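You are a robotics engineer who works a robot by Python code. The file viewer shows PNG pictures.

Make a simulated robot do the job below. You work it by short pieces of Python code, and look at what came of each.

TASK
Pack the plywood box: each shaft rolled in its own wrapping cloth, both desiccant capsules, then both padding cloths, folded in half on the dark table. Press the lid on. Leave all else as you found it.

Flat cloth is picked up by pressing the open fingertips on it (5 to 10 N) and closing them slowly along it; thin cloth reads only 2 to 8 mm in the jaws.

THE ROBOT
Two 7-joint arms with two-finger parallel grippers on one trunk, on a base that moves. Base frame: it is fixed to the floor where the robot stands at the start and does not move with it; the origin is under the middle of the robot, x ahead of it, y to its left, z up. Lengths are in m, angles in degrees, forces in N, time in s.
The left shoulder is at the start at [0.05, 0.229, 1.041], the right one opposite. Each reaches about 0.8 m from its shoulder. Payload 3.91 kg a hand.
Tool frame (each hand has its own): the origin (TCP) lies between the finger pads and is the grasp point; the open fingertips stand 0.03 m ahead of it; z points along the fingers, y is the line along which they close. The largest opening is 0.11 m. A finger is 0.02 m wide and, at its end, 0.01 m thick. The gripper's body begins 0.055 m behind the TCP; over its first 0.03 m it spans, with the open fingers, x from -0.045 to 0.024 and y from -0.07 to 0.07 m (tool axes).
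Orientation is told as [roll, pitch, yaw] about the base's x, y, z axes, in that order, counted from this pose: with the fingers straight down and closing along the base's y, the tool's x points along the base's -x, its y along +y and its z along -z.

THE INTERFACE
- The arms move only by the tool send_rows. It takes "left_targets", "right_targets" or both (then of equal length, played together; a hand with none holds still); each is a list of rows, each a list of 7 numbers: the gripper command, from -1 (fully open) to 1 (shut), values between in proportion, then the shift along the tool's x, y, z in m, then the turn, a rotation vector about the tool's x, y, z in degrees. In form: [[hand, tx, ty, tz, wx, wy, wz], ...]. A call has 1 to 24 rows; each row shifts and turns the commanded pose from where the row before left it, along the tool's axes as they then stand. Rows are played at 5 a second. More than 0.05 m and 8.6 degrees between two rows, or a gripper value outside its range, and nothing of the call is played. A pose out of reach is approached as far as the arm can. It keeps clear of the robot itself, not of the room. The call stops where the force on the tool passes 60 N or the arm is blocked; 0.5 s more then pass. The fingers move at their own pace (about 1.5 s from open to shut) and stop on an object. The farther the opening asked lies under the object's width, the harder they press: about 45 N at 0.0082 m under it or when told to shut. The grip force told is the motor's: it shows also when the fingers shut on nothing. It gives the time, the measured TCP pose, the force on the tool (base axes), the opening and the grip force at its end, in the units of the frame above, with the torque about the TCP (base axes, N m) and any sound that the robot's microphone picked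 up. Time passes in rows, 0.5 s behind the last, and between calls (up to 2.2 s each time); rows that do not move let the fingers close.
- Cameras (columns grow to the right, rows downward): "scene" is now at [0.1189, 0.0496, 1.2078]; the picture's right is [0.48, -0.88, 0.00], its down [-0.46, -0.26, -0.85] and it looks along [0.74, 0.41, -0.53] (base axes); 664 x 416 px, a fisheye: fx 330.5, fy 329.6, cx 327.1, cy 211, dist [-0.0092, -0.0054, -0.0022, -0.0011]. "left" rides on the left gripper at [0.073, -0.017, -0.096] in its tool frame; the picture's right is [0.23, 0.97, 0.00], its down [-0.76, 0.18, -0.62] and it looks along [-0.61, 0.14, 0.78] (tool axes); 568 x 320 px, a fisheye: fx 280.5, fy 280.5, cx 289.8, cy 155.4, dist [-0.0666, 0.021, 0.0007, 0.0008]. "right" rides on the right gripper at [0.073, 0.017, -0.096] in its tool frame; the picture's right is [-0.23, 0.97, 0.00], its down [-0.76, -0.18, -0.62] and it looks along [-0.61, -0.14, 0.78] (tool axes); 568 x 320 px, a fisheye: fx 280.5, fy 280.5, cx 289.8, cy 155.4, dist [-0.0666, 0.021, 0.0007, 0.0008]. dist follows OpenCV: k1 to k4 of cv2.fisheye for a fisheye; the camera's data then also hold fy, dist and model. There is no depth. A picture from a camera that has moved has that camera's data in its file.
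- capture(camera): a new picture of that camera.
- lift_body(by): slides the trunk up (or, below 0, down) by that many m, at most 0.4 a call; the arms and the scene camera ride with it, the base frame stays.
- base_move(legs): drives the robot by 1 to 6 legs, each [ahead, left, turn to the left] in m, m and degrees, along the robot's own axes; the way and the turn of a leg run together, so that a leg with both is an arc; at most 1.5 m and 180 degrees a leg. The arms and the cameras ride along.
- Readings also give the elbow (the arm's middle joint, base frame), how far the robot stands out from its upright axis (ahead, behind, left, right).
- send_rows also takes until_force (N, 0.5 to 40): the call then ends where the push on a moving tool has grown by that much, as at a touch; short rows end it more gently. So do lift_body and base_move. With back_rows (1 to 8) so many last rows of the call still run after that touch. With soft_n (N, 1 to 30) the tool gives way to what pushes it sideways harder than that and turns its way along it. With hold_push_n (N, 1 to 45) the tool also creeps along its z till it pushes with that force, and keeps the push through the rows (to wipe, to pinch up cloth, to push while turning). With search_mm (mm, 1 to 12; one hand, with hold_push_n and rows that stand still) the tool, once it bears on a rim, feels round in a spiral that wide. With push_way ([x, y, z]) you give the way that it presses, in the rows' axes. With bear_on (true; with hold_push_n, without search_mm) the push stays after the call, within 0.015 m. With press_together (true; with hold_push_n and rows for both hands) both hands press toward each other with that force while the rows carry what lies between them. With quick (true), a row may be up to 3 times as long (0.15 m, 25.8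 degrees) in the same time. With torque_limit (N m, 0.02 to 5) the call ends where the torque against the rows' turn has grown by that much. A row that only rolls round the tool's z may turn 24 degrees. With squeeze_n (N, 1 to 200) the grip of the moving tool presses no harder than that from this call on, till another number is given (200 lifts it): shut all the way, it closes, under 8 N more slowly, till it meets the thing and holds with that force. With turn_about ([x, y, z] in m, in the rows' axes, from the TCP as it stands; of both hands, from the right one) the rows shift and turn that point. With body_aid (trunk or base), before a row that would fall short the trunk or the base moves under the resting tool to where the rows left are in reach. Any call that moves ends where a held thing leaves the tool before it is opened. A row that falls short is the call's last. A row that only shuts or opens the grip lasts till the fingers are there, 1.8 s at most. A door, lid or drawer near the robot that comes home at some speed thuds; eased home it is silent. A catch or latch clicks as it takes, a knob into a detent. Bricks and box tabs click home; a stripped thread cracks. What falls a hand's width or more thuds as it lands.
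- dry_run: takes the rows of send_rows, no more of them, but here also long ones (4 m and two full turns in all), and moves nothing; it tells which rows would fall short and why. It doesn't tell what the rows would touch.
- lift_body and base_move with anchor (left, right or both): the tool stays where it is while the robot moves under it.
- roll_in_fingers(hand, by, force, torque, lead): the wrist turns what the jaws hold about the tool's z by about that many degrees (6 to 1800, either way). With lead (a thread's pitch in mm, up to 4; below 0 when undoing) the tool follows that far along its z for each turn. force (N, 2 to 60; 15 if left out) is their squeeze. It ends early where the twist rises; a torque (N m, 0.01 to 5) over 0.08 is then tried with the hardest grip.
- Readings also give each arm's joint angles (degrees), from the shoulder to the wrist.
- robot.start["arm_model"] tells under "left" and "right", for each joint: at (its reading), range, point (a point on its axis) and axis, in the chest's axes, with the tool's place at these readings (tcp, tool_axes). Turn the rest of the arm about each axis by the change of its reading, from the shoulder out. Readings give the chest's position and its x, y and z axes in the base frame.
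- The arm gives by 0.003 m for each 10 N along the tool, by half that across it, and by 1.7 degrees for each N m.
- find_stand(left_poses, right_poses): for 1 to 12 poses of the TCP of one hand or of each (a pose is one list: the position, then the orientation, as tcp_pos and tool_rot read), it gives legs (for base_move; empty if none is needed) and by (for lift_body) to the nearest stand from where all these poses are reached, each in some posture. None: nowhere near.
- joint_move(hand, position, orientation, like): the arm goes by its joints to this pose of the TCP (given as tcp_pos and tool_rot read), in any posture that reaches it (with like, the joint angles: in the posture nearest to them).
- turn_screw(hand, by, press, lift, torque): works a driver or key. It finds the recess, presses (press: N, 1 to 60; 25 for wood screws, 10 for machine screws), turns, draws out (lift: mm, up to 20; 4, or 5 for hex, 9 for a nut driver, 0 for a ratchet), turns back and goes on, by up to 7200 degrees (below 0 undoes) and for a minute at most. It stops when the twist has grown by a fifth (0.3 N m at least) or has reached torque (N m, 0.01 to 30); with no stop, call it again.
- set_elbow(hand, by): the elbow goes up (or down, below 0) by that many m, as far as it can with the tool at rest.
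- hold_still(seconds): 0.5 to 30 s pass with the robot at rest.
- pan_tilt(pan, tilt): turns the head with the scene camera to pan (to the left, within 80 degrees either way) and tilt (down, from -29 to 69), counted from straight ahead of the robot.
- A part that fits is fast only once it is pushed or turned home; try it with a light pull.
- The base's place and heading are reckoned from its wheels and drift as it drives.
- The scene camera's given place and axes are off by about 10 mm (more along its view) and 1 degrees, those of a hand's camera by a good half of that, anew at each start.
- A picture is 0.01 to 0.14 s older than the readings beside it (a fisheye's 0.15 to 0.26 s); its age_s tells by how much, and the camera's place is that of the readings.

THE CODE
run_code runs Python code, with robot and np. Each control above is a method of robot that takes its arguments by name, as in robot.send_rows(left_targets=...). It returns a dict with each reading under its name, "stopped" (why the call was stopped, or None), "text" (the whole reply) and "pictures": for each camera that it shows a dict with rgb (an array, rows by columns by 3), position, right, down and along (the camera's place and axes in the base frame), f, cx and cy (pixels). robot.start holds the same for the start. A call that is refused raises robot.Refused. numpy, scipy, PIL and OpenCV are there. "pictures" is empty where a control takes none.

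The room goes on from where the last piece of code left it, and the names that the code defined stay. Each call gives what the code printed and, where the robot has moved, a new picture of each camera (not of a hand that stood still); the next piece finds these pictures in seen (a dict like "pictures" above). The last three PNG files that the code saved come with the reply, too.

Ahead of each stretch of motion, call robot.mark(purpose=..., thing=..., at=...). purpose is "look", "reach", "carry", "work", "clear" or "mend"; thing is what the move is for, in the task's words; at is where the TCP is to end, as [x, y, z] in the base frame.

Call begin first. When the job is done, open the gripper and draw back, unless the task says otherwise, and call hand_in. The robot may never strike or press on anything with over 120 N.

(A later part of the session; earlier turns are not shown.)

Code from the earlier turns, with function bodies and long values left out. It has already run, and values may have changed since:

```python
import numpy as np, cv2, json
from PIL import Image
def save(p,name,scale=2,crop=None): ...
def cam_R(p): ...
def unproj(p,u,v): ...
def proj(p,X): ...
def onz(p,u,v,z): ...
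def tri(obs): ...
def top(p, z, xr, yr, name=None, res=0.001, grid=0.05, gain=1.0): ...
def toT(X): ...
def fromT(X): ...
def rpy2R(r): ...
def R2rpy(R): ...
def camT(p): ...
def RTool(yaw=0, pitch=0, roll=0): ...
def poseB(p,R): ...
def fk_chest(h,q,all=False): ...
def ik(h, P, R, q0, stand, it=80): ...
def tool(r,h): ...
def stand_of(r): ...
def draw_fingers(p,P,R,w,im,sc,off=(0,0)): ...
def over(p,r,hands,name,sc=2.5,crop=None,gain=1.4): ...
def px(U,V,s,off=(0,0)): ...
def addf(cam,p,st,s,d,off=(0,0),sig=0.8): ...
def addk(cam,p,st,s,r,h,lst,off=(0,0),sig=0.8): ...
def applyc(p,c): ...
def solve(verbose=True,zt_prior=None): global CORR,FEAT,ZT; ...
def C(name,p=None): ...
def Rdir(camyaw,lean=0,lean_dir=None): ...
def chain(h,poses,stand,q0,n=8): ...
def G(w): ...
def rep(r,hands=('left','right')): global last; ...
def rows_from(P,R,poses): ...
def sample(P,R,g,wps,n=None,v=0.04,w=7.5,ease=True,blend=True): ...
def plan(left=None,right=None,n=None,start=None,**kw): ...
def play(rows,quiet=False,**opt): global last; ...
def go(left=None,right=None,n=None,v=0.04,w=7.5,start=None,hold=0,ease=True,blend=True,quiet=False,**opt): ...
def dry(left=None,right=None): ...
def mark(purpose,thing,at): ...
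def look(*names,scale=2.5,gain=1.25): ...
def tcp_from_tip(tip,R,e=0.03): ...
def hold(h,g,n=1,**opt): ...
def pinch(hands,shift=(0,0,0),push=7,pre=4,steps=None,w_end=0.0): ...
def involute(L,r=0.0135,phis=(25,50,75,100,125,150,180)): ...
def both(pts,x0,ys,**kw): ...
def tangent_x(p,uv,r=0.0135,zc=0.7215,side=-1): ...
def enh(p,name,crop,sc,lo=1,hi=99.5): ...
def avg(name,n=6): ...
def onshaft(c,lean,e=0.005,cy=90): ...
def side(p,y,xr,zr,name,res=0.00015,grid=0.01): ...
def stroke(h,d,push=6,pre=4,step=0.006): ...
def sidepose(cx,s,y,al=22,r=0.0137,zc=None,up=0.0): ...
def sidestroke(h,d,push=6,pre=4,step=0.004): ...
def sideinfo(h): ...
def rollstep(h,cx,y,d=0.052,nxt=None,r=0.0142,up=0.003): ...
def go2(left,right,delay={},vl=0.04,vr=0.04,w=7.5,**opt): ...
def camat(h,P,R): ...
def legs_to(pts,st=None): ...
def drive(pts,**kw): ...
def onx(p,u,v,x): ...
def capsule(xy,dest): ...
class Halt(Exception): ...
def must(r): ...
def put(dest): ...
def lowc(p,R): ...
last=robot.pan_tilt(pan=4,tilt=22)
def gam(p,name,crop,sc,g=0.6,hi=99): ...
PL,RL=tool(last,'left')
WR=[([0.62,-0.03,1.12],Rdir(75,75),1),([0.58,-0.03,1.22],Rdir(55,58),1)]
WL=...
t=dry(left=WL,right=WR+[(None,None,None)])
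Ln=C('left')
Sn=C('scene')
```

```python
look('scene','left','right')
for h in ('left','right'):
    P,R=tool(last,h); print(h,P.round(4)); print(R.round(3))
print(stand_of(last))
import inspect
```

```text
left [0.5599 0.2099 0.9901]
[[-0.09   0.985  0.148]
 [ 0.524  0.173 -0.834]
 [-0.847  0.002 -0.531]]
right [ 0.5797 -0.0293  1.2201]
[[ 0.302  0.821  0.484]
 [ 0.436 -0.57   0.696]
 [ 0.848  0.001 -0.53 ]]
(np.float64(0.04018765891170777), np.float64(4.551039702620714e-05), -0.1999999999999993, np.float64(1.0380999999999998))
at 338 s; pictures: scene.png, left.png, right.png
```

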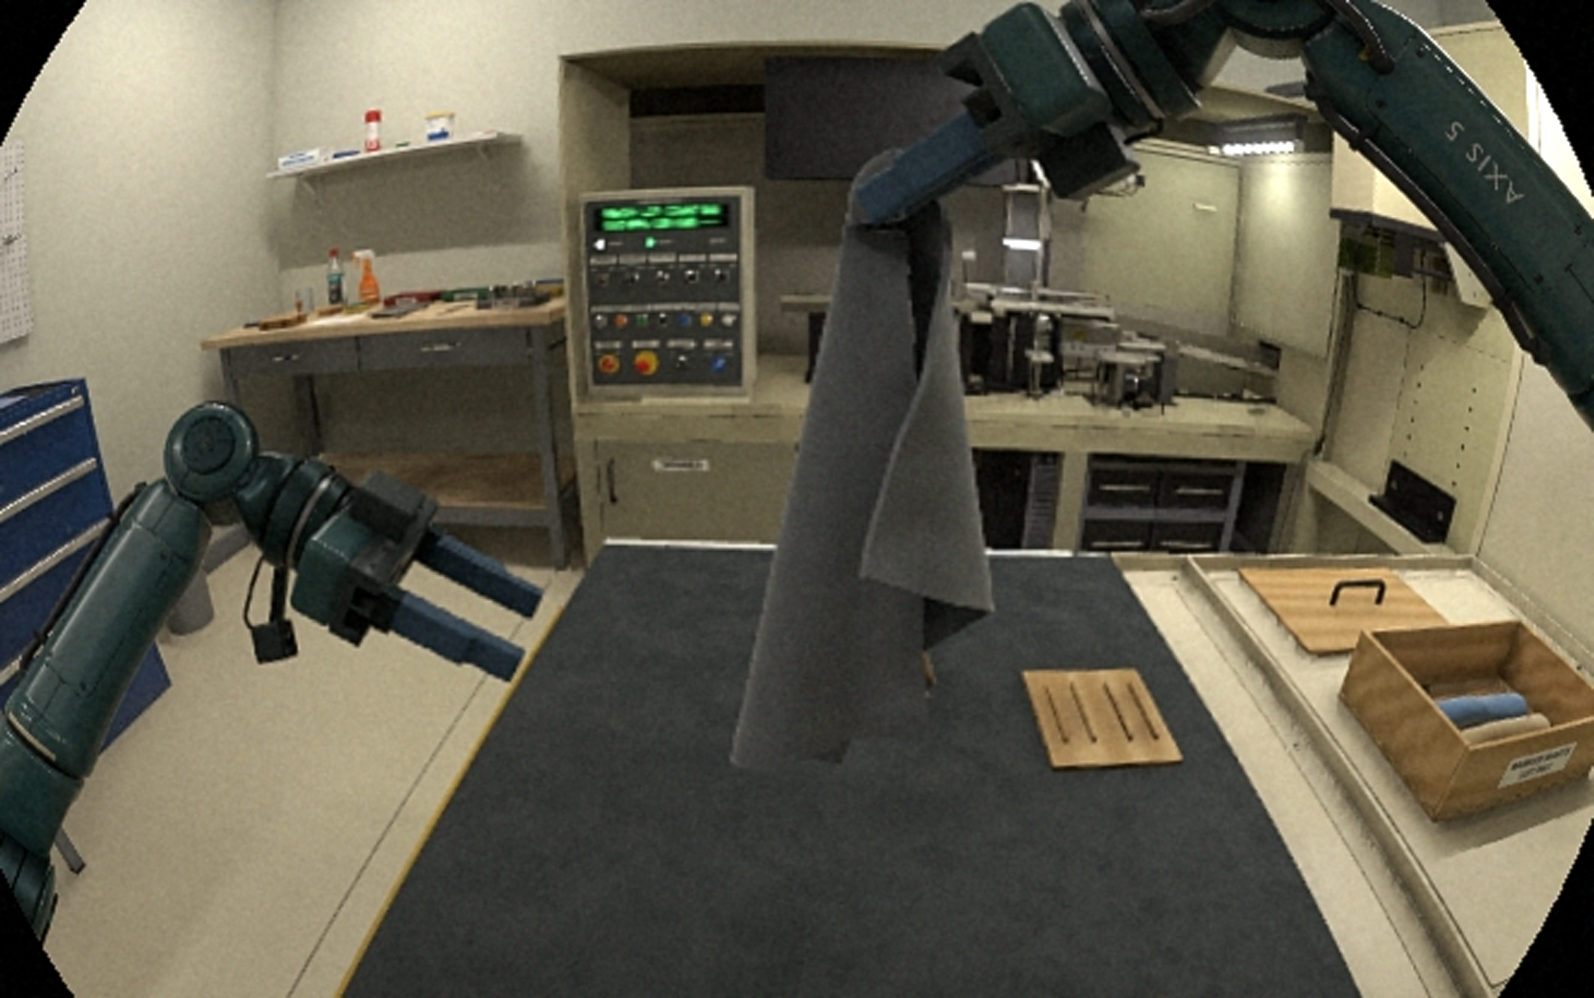

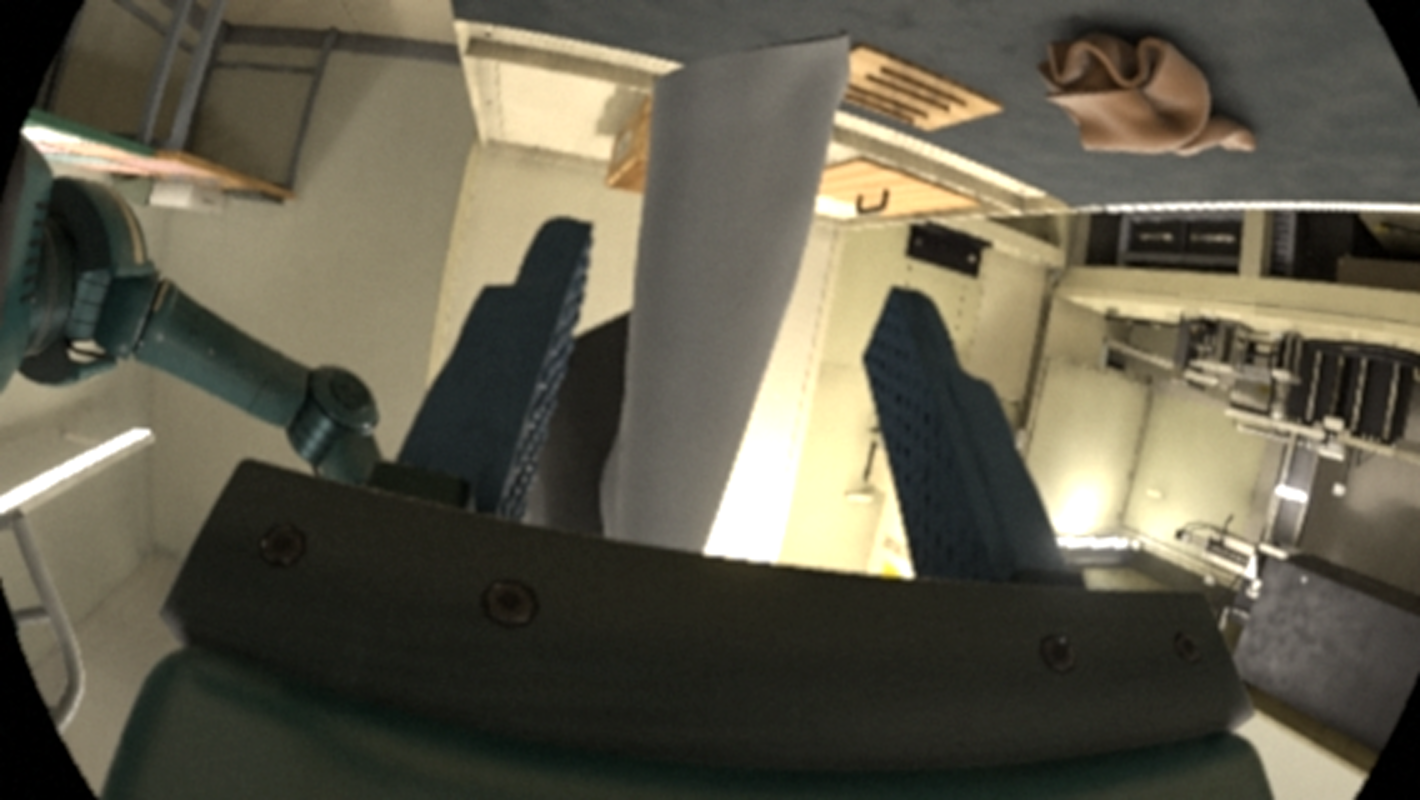

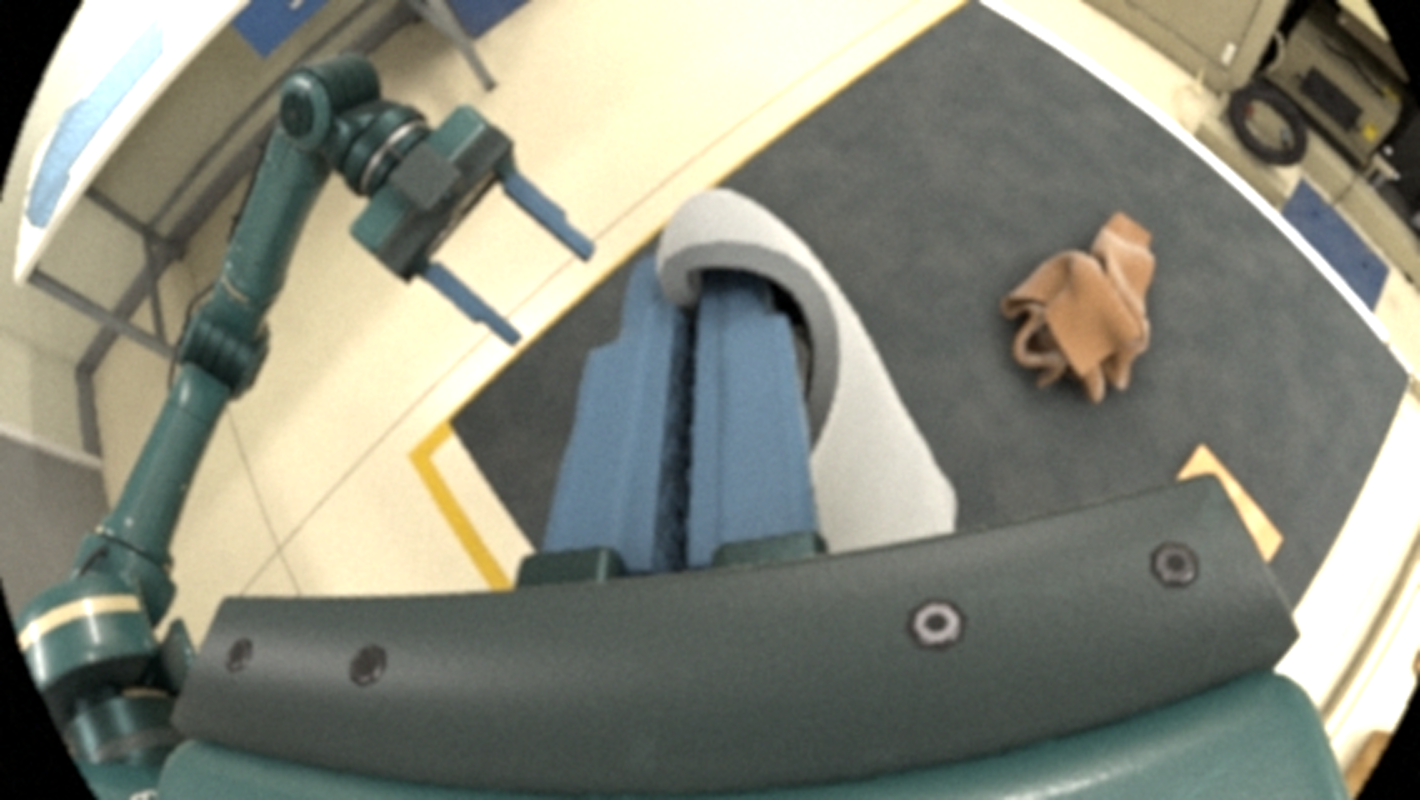

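```python
ps=avg('scene',6); pl=avg('left',6)
gam(ps,'s.png',(290,60,440,335),4,g=0.7,hi=80)
gam(pl,'l.png',(180,60,330,240),6,g=0.55,hi=60)
```

```text
at 338 s; pictures: s.png, l.png
```

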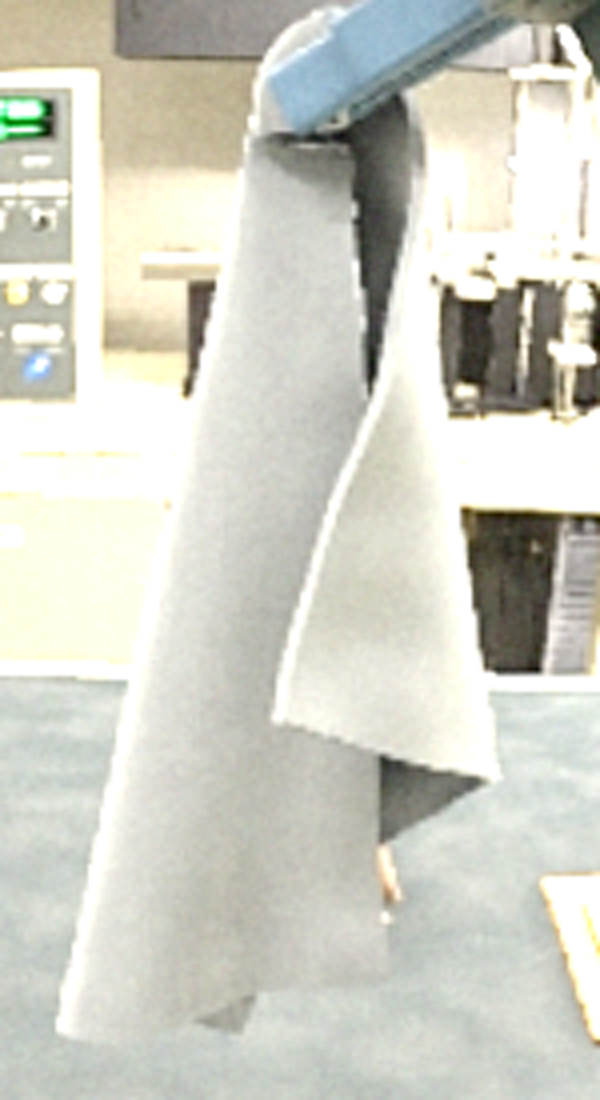

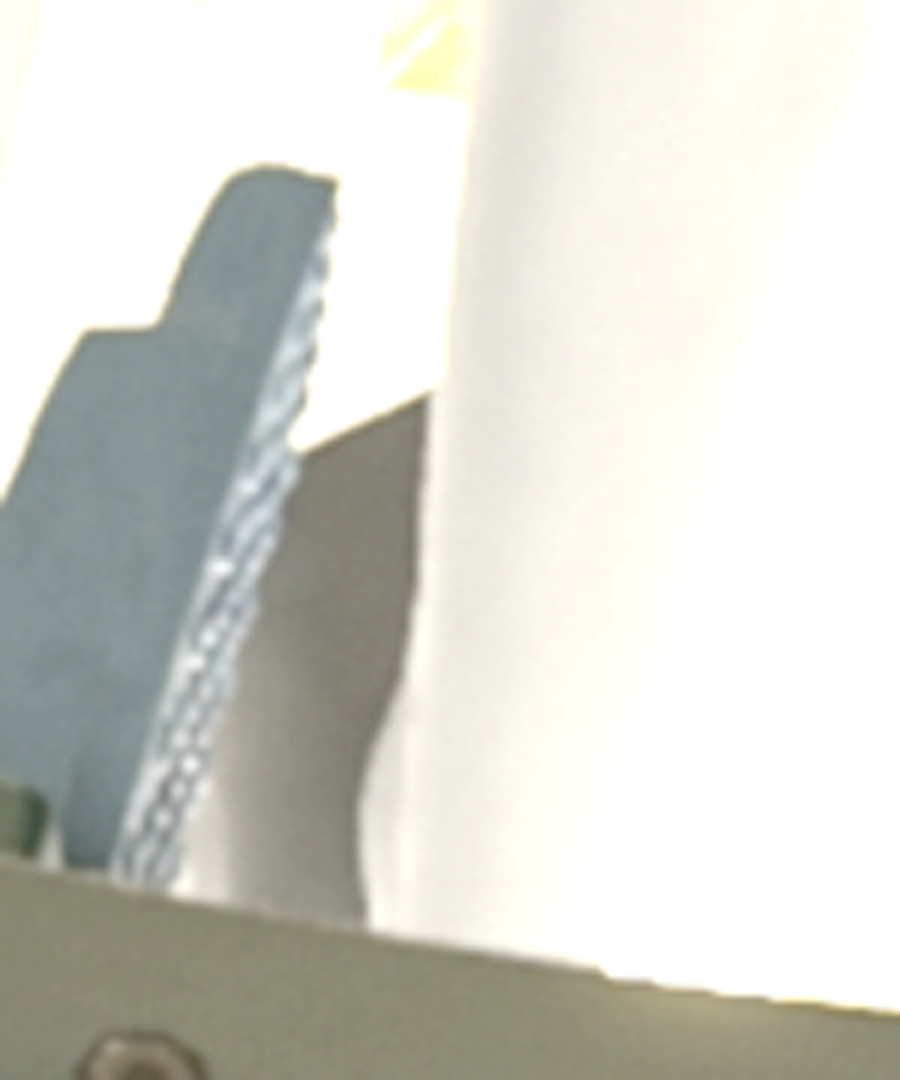

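```python
cs=C('scene'); cl=C('left'); cr=C('right')
uc=px(275,717,4,(290,60)); uf=px(497,778,4,(290,60))
im=np.array(Image.open('l.png'))
im=cv2.resize((np.clip(pl['rgb'][60:240,150:330].astype(float)/np.percentile(pl['rgb'][60:240,180:330],60),0,1)**0.7*255).astype(np.uint8),None,fx=6,fy=6,interpolation=cv2.INTER_CUBIC)
for nm,u,col in (('corner',uc,(255,0,0)),('fold',uf,(0,200,0)),('edge',px(330,510,4,(290,60)),(0,0,255)),('edge2',px(375,400,4,(290,60)),(200,0,200))):
    for x in np.arange(0.47,0.62,0.01):
        p=onx(cs,*u,x); q=proj(cl,p); 
        Q=((q-[150,60])+.5)*6-.5
        cv2.circle(im,(int(Q[0]),int(Q[1])),3,col,-1); 
        if round(x*100)%2==0: cv2.putText(im,'%.2f'%x,(int(Q[0])+4,int(Q[1])-4),0,0.45,col,1)
        if round(x*100)%2==0: print(nm,p.round(3),q.round(1), np.linalg.norm(p-[0.59,-0.015,1.21]).round(3))
Image.fromarray(im).save('l.png')
```

```text
corner [ 0.48  -0.004  1.062] [165.6 175.3] 0.185
corner [ 0.5   -0.005  1.051] [182.6 169.6] 0.183
corner [ 0.52  -0.006  1.041] [200.1 163.9] 0.183
corner [ 0.54  -0.007  1.031] [217.8 158.1] 0.186
corner [ 0.56  -0.008  1.021] [235.6 152.4] 0.191
corner [ 0.58  -0.009  1.011] [253.3 146.8] 0.199
corner [ 0.6   -0.01   1.001] [270.7 141.3] 0.209
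corner [ 0.62  -0.01   0.991] [287.7 136.1] 0.221
fold [ 0.48  -0.062  1.045] [173.3 154.5] 0.204
fold [ 0.5   -0.067  1.034] [188.5 148.4] 0.205
fold [ 0.52  -0.072  1.023] [203.7 142.4] 0.208
fold [ 0.54  -0.077  1.012] [218.8 136.6] 0.214
fold [ 0.56  -0.081  1.   ] [233.5 131. ] 0.222
fold [ 0.58  -0.086  0.989] [248.  125.7] 0.232
fold [ 0.6   -0.091  0.978] [262.  120.6] 0.244
fold [ 0.62  -0.096  0.967] [275.5 115.8] 0.258
edge [ 0.48  -0.015  1.115] [163.4 214.3] 0.145
edge [ 0.5   -0.017  1.109] [178.7 211.8] 0.135
edge [ 0.52  -0.019  1.103] [194.4 209.2] 0.128
edge [ 0.54  -0.02   1.096] [210.2 206.4] 0.124
edge [ 0.56  -0.022  1.09 ] [226.  203.5] 0.124
edge [ 0.58  -0.023  1.084] [241.8 200.5] 0.127
edge [ 0.6   -0.025  1.077] [257.4 197.5] 0.133
edge [ 0.62  -0.027  1.071] [272.6 194.4] 0.143
edge2 [ 0.48  -0.025  1.142] [163.3 230.1] 0.13
edge2 [ 0.5   -0.027  1.137] [177.9 228.8] 0.116
edge2 [ 0.52  -0.029  1.133] [192.6 227.3] 0.105
edge2 [ 0.54  -0.031  1.128] [207.4 225.7] 0.097
edge2 [ 0.56  -0.034  1.124] [222.2 224. ] 0.093
edge2 [ 0.58  -0.036  1.119] [236.8 222.1] 0.094
edge2 [ 0.6   -0.038  1.115] [251.3 220.1] 0.098
edge2 [ 0.62 -0.04  1.11] [265.4 218.1] 0.107
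at 338 s; pictures: l.png
```

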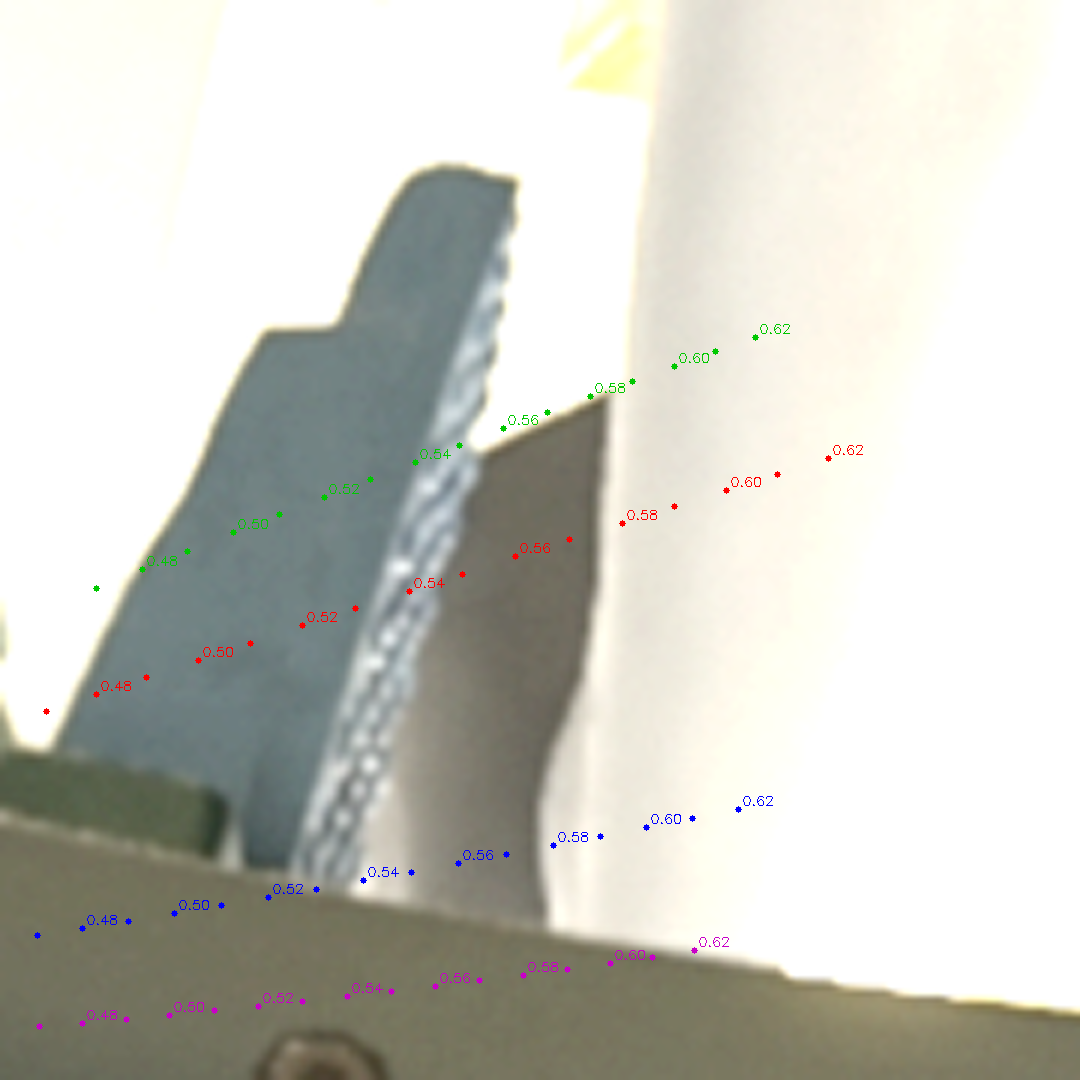

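```python
RL=Rdir(108,63,-72)
cor=np.array([0.53,-0.007,1.036])
pre=cor-0.075*RL[:,2]
print(RL.round(3),pre)
t=dry(left=[(pre,RL,G(0.045)),(cor,RL,None)]); print(t)
if 'every row' in t:
    mark('reach','second corner of the grey padding cloth',cor)
    must(go(left=[(pre,RL,G(0.045))],v=0.03))
    robot.hold_still(seconds=0.5) if False else None
    look('scene','left')
```

```text
[[-0.14   0.951  0.275]
 [ 0.432  0.309 -0.847]
 [-0.891  0.    -0.454]] [0.5093 0.0566 1.07  ]
DRY: every row is in reach
every row is in reach
left P [0.5096 0.0569 1.0702] z [ 0.27 -0.85 -0.45] x [-0.14  0.43 -0.89] F [ 0.4 -0.1  0.1] w 0.0463 gf 0.0 q [68, 37, -37, 110, 94, -70, -8] el [0.33 0.41 0.96]
  > left joints allow a turn about the tool's z of: [160.0, -180.0]
at 341 s; pictures: scene, left, scene.png, left.png
```

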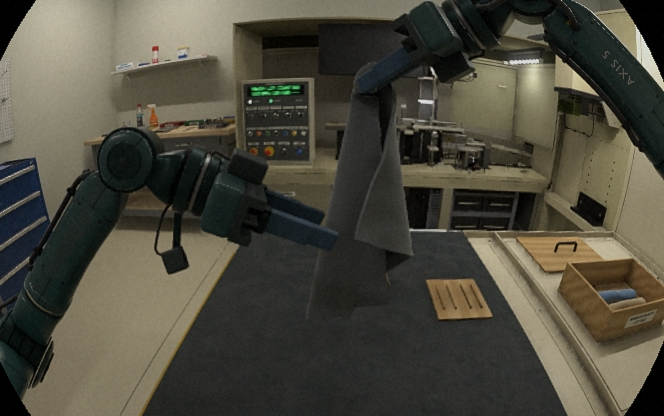

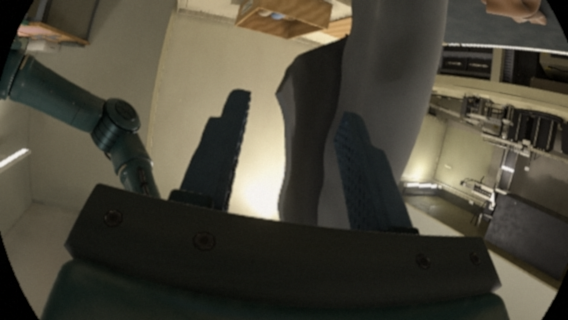

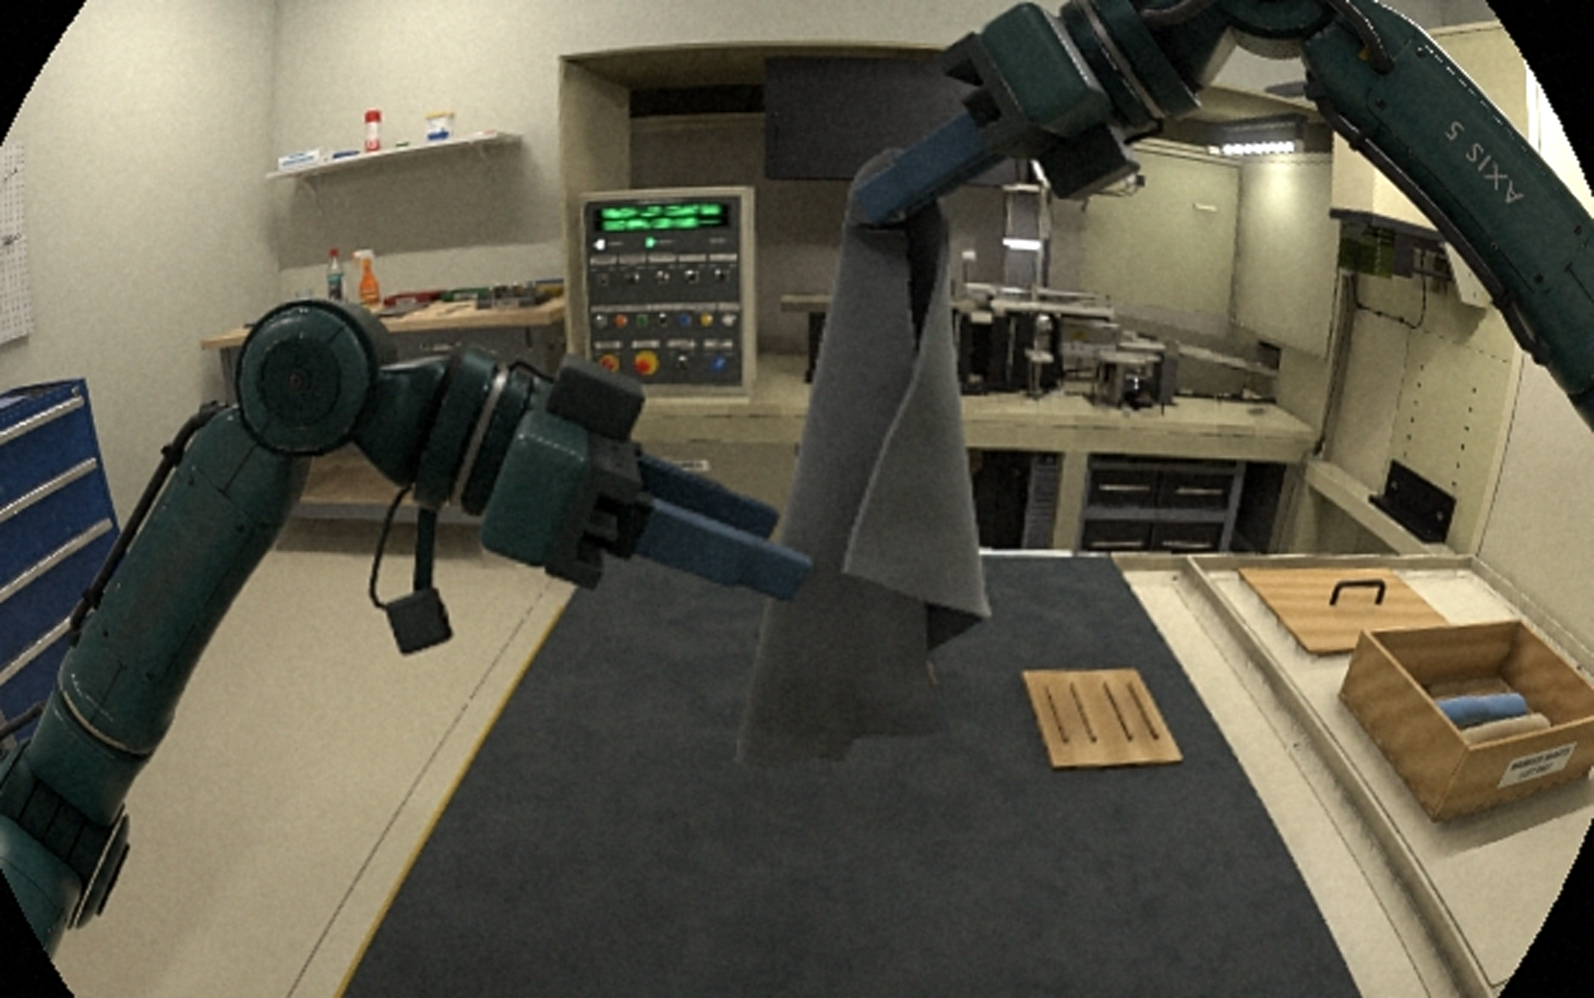

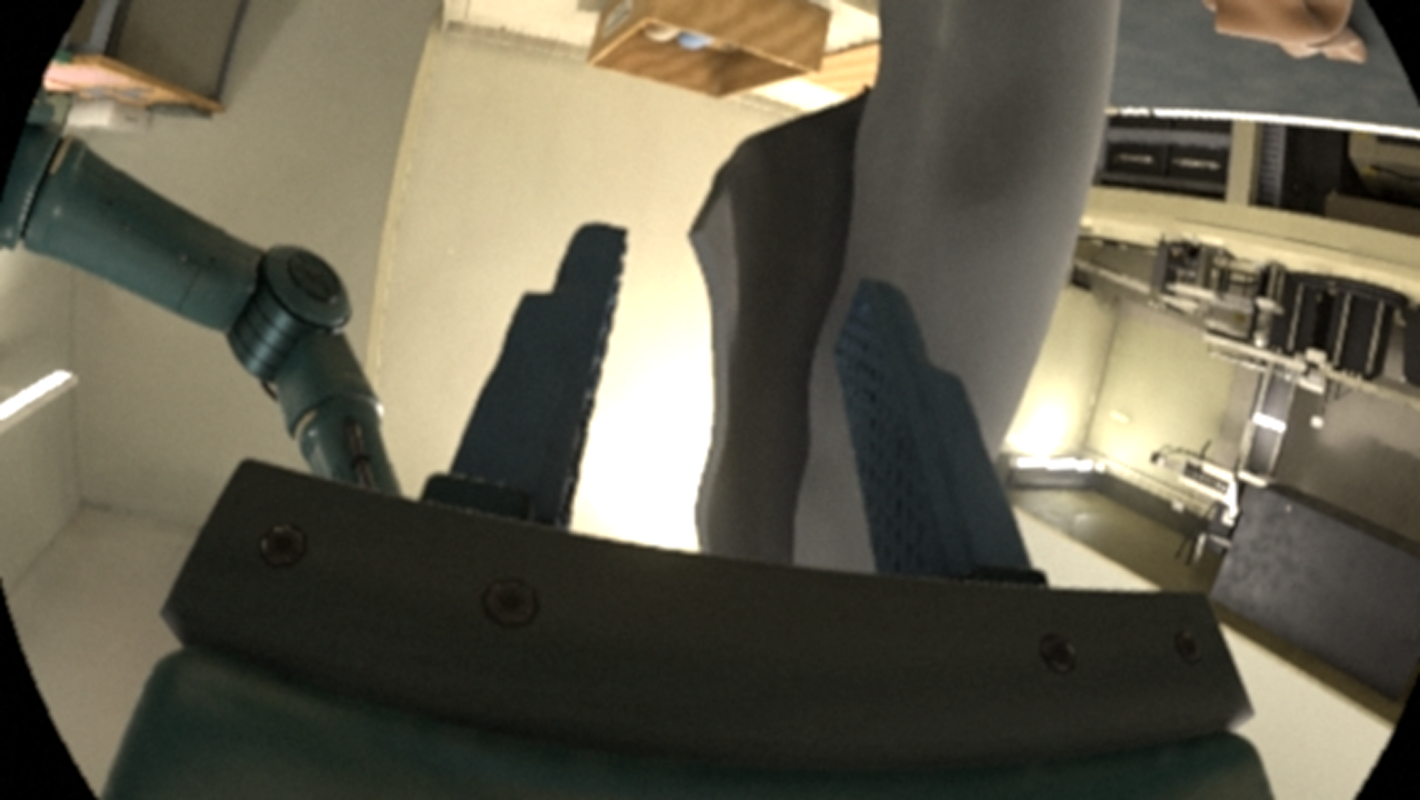

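```python
cs=C('scene'); cl=C('left')
X,res=tri([(cs,*px(845,571,2.4)),(cl,*px(692,236,2.5))]); print(X.round(4),res)
F_,res=tri([(cs,*px(990,614,2.4)),(cl,*px(740,143,2.5))]); print(F_.round(4),res)
P,R=tool(last,'left'); print('corner in tool',(R.T@(X-P)).round(4),'fold',(R.T@(F_-P)).round(4))
# edge going up
for (U,V),(u2,v2) in (((870,490),(712,420)),):
    for x in np.arange(0.51,0.57,0.01):
        p=onx(cs,*px(U,V,2.4),x); print(p.round(3),(proj(cl,p)*2.5).round(),(R.T@(p-P)).round(3))
look('scene','left')
```

```text
[0.5159 0.0016 1.0461] [array([-0.1, -1. ]), array([-0.4, -1.7])]
[ 0.555  -0.0778  1.0049] [array([-0.1, -2.5]), array([-1. , -3.3])]
corner in tool [-0.0031 -0.011   0.0596] fold [-0.0058  0.0018  0.1563]
[ 0.51  -0.008  1.087] [624. 383.] [-0.043 -0.02   0.048]
[ 0.52  -0.009  1.084] [662. 373.] [-0.042 -0.01   0.053]
[ 0.53  -0.009  1.08 ] [699. 364.] [-0.04  -0.001  0.057]
[ 0.54  -0.01   1.076] [735. 355.] [-0.038  0.008  0.062]
[ 0.55  -0.01   1.072] [769. 346.] [-0.036  0.018  0.067]
[ 0.56  -0.011  1.069] [801. 338.] [-0.035  0.027  0.072]
at 341 s; pictures: scene.png, left.png
```

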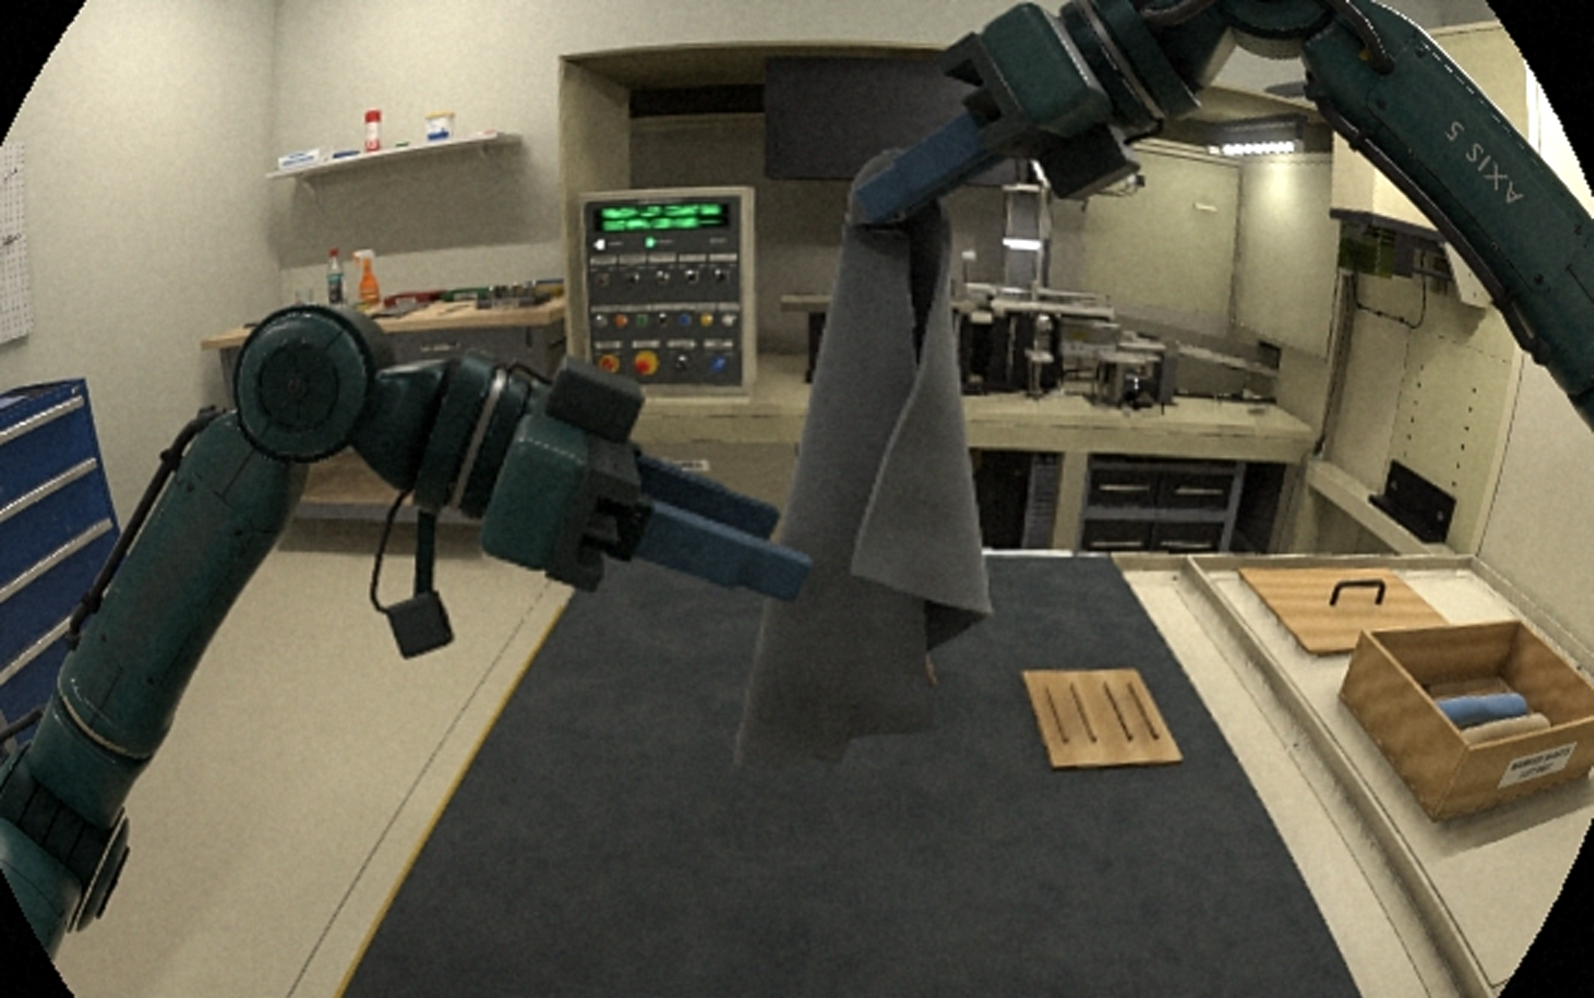

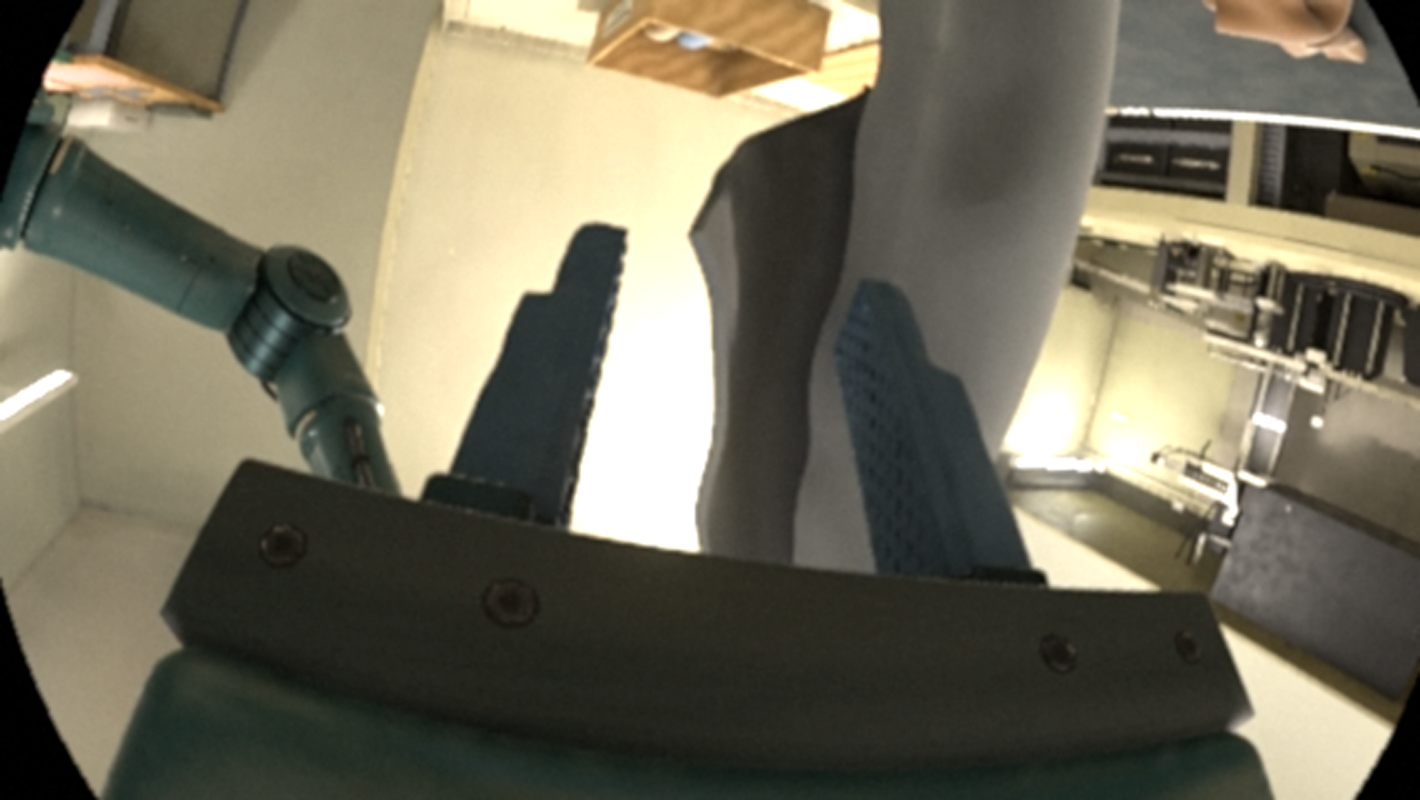

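```python
P,R=tool(last,'left')
tgt=P+R@np.array([-0.011,-0.006,0.057])
mark('reach','second corner of the grey padding cloth',tgt)
rows=plan(left=[(P+R@np.array([-0.009,-0.006,0.025]),RL,None),(tgt,RL,G(0.036))],v=0.018)
rows['left']+=[[1.0,0,0,0,0,0,0]]
must(play(rows))
look('scene','left')
```

```text
left P [0.5216 0.0017 1.0543] z [ 0.28 -0.85 -0.46] x [-0.14  0.43 -0.89] F [ 0.2 -0.   0.3] w 0.0029 gf 45.3 q [69, 29, -42, 106, 86, -67, -5] el [0.36 0.37 0.95]
  > left joints allow a turn about the tool's z of: [160.0, -180.0]
at 344 s; pictures: scene, left, scene.png, left.png
```

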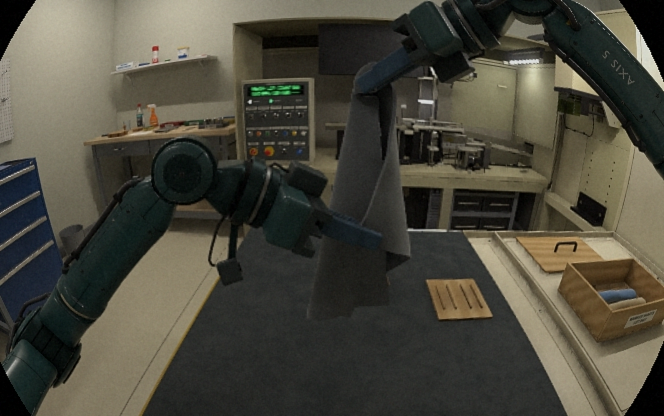

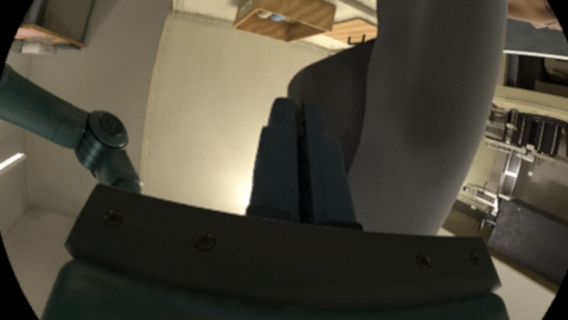

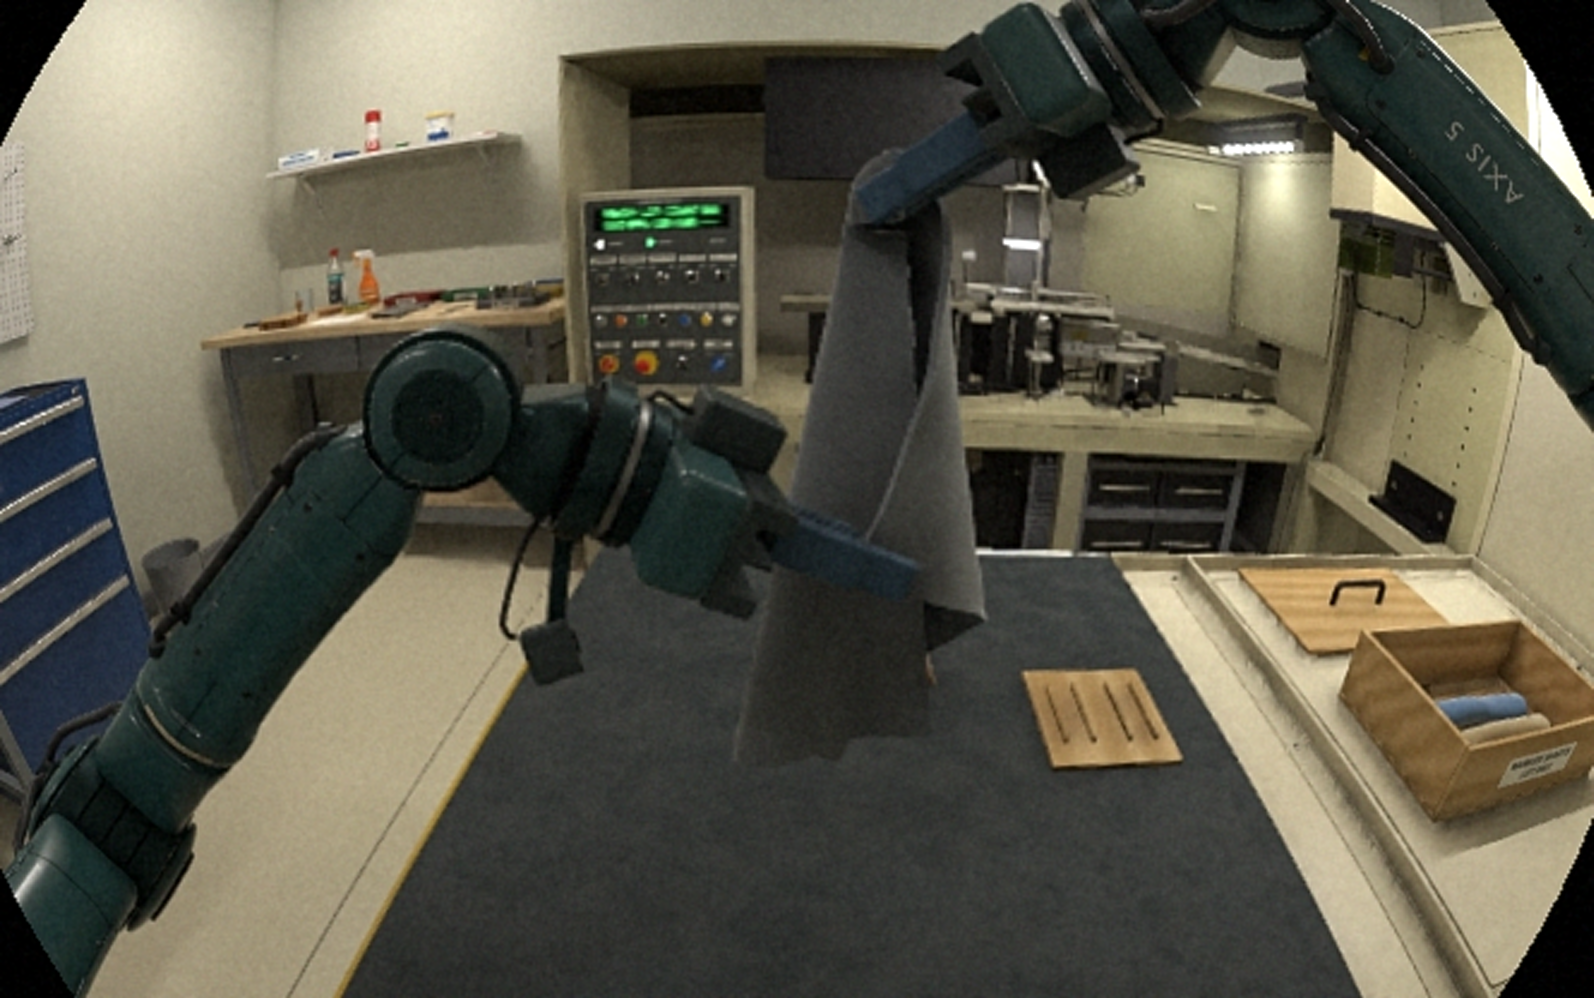

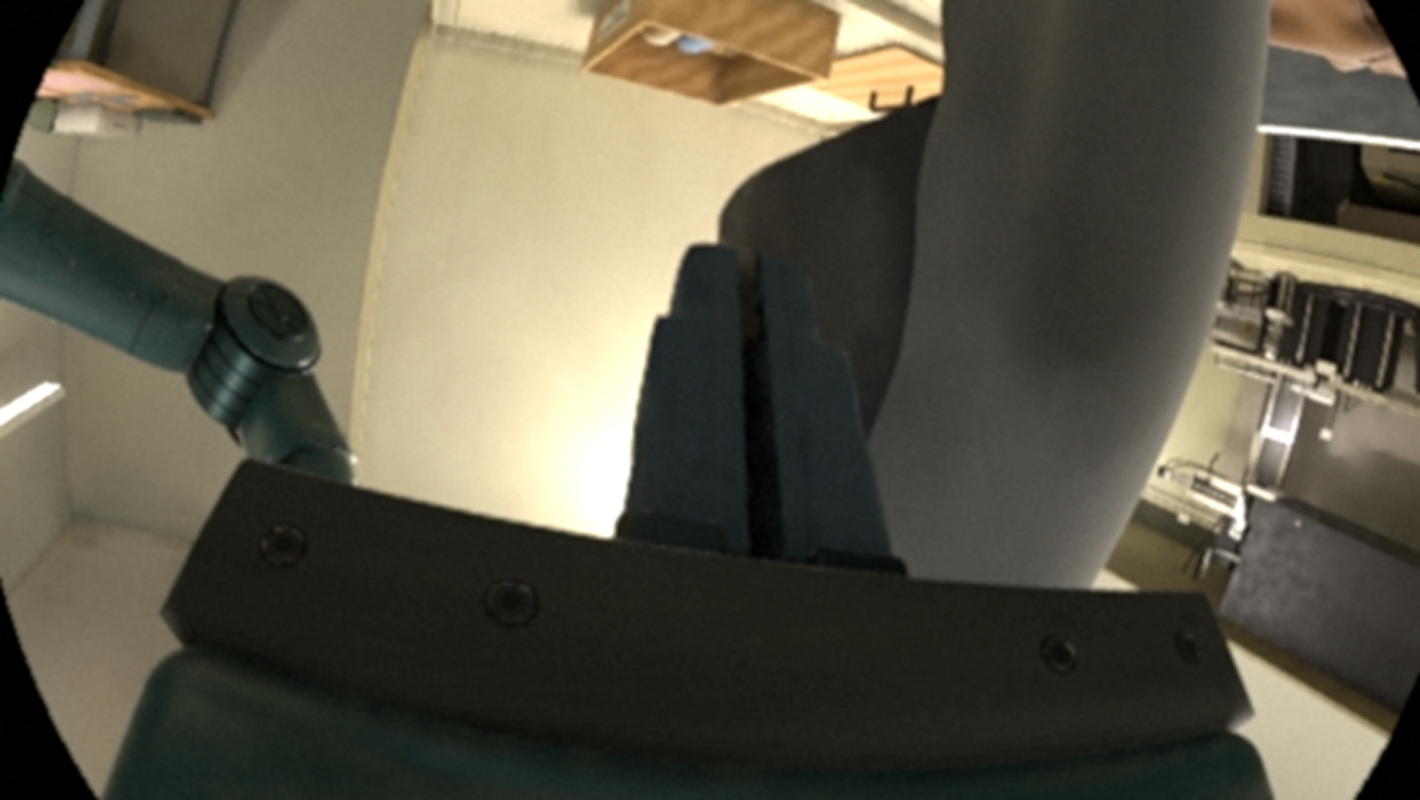

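```python
def Rf(a,s):
    a=np.radians(a); s=np.radians(s)
    y=np.array([np.cos(a),0,np.sin(a)]); z=np.cos(s)*np.array([np.sin(a),0,-np.cos(a)])+np.sin(s)*np.array([0,1.,0])
    return np.stack([np.cross(y,z),y,z],1)
print(np.allclose(Rf(0,0),Rdir(90)))
L=[((0.50,0.045,1.07),Rf(25,-45),None),((0.52,0.085,1.11),Rf(35,-18),None)]
Rr=[((0.565,-0.06,1.175),Rf(35,30),None),((0.52,-0.085,1.11),Rf(35,18),None)]
print(dry(left=L,right=Rr))
```

```text
True
DRY: every row is in reach
every row is in reach
at 344 s; pictures: scene
```

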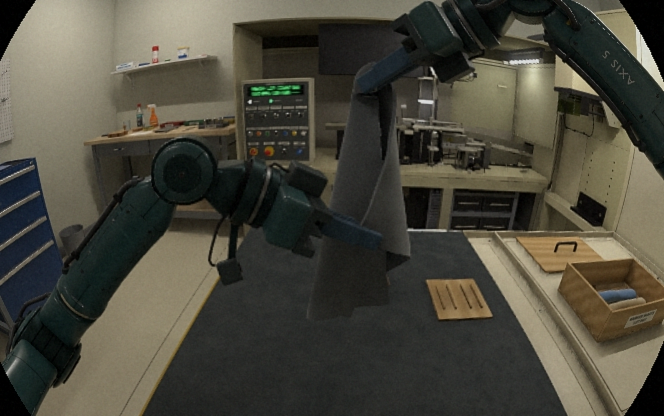

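```python
mark('work','grey padding cloth: open it out between both hands',(0.52,0.0,1.11))
must(go(left=L,right=Rr,v=0.025,w=6.5))
look('scene','left','right')
```

```text
left P [0.5194 0.0795 1.1086] z [ 0.54 -0.31 -0.78] x [ 0.18  0.95 -0.25] F [  0.  -15.7  -2.2] w 0.0026 gf 44.6 q [96, 31, -54, 106, 78, -98, -26] el [0.36 0.38 1.08]
right P [ 0.5192 -0.0806  1.111 ] z [ 0.55  0.33 -0.77] x [-0.19  0.94  0.27] F [-0.2 15.5  1.8] w 0.0026 gf 45.0 q [112, 38, -75, 105, -91, 82, -25] el [ 0.33 -0.4   1.14]
  > left joints allow a turn about the tool's z of: [140.0, -200.0]
  > right joints allow a turn about the tool's z of: [190.0, -140.0]
at 349 s; pictures: scene, right, left, scene.png, left.png, right.png
```

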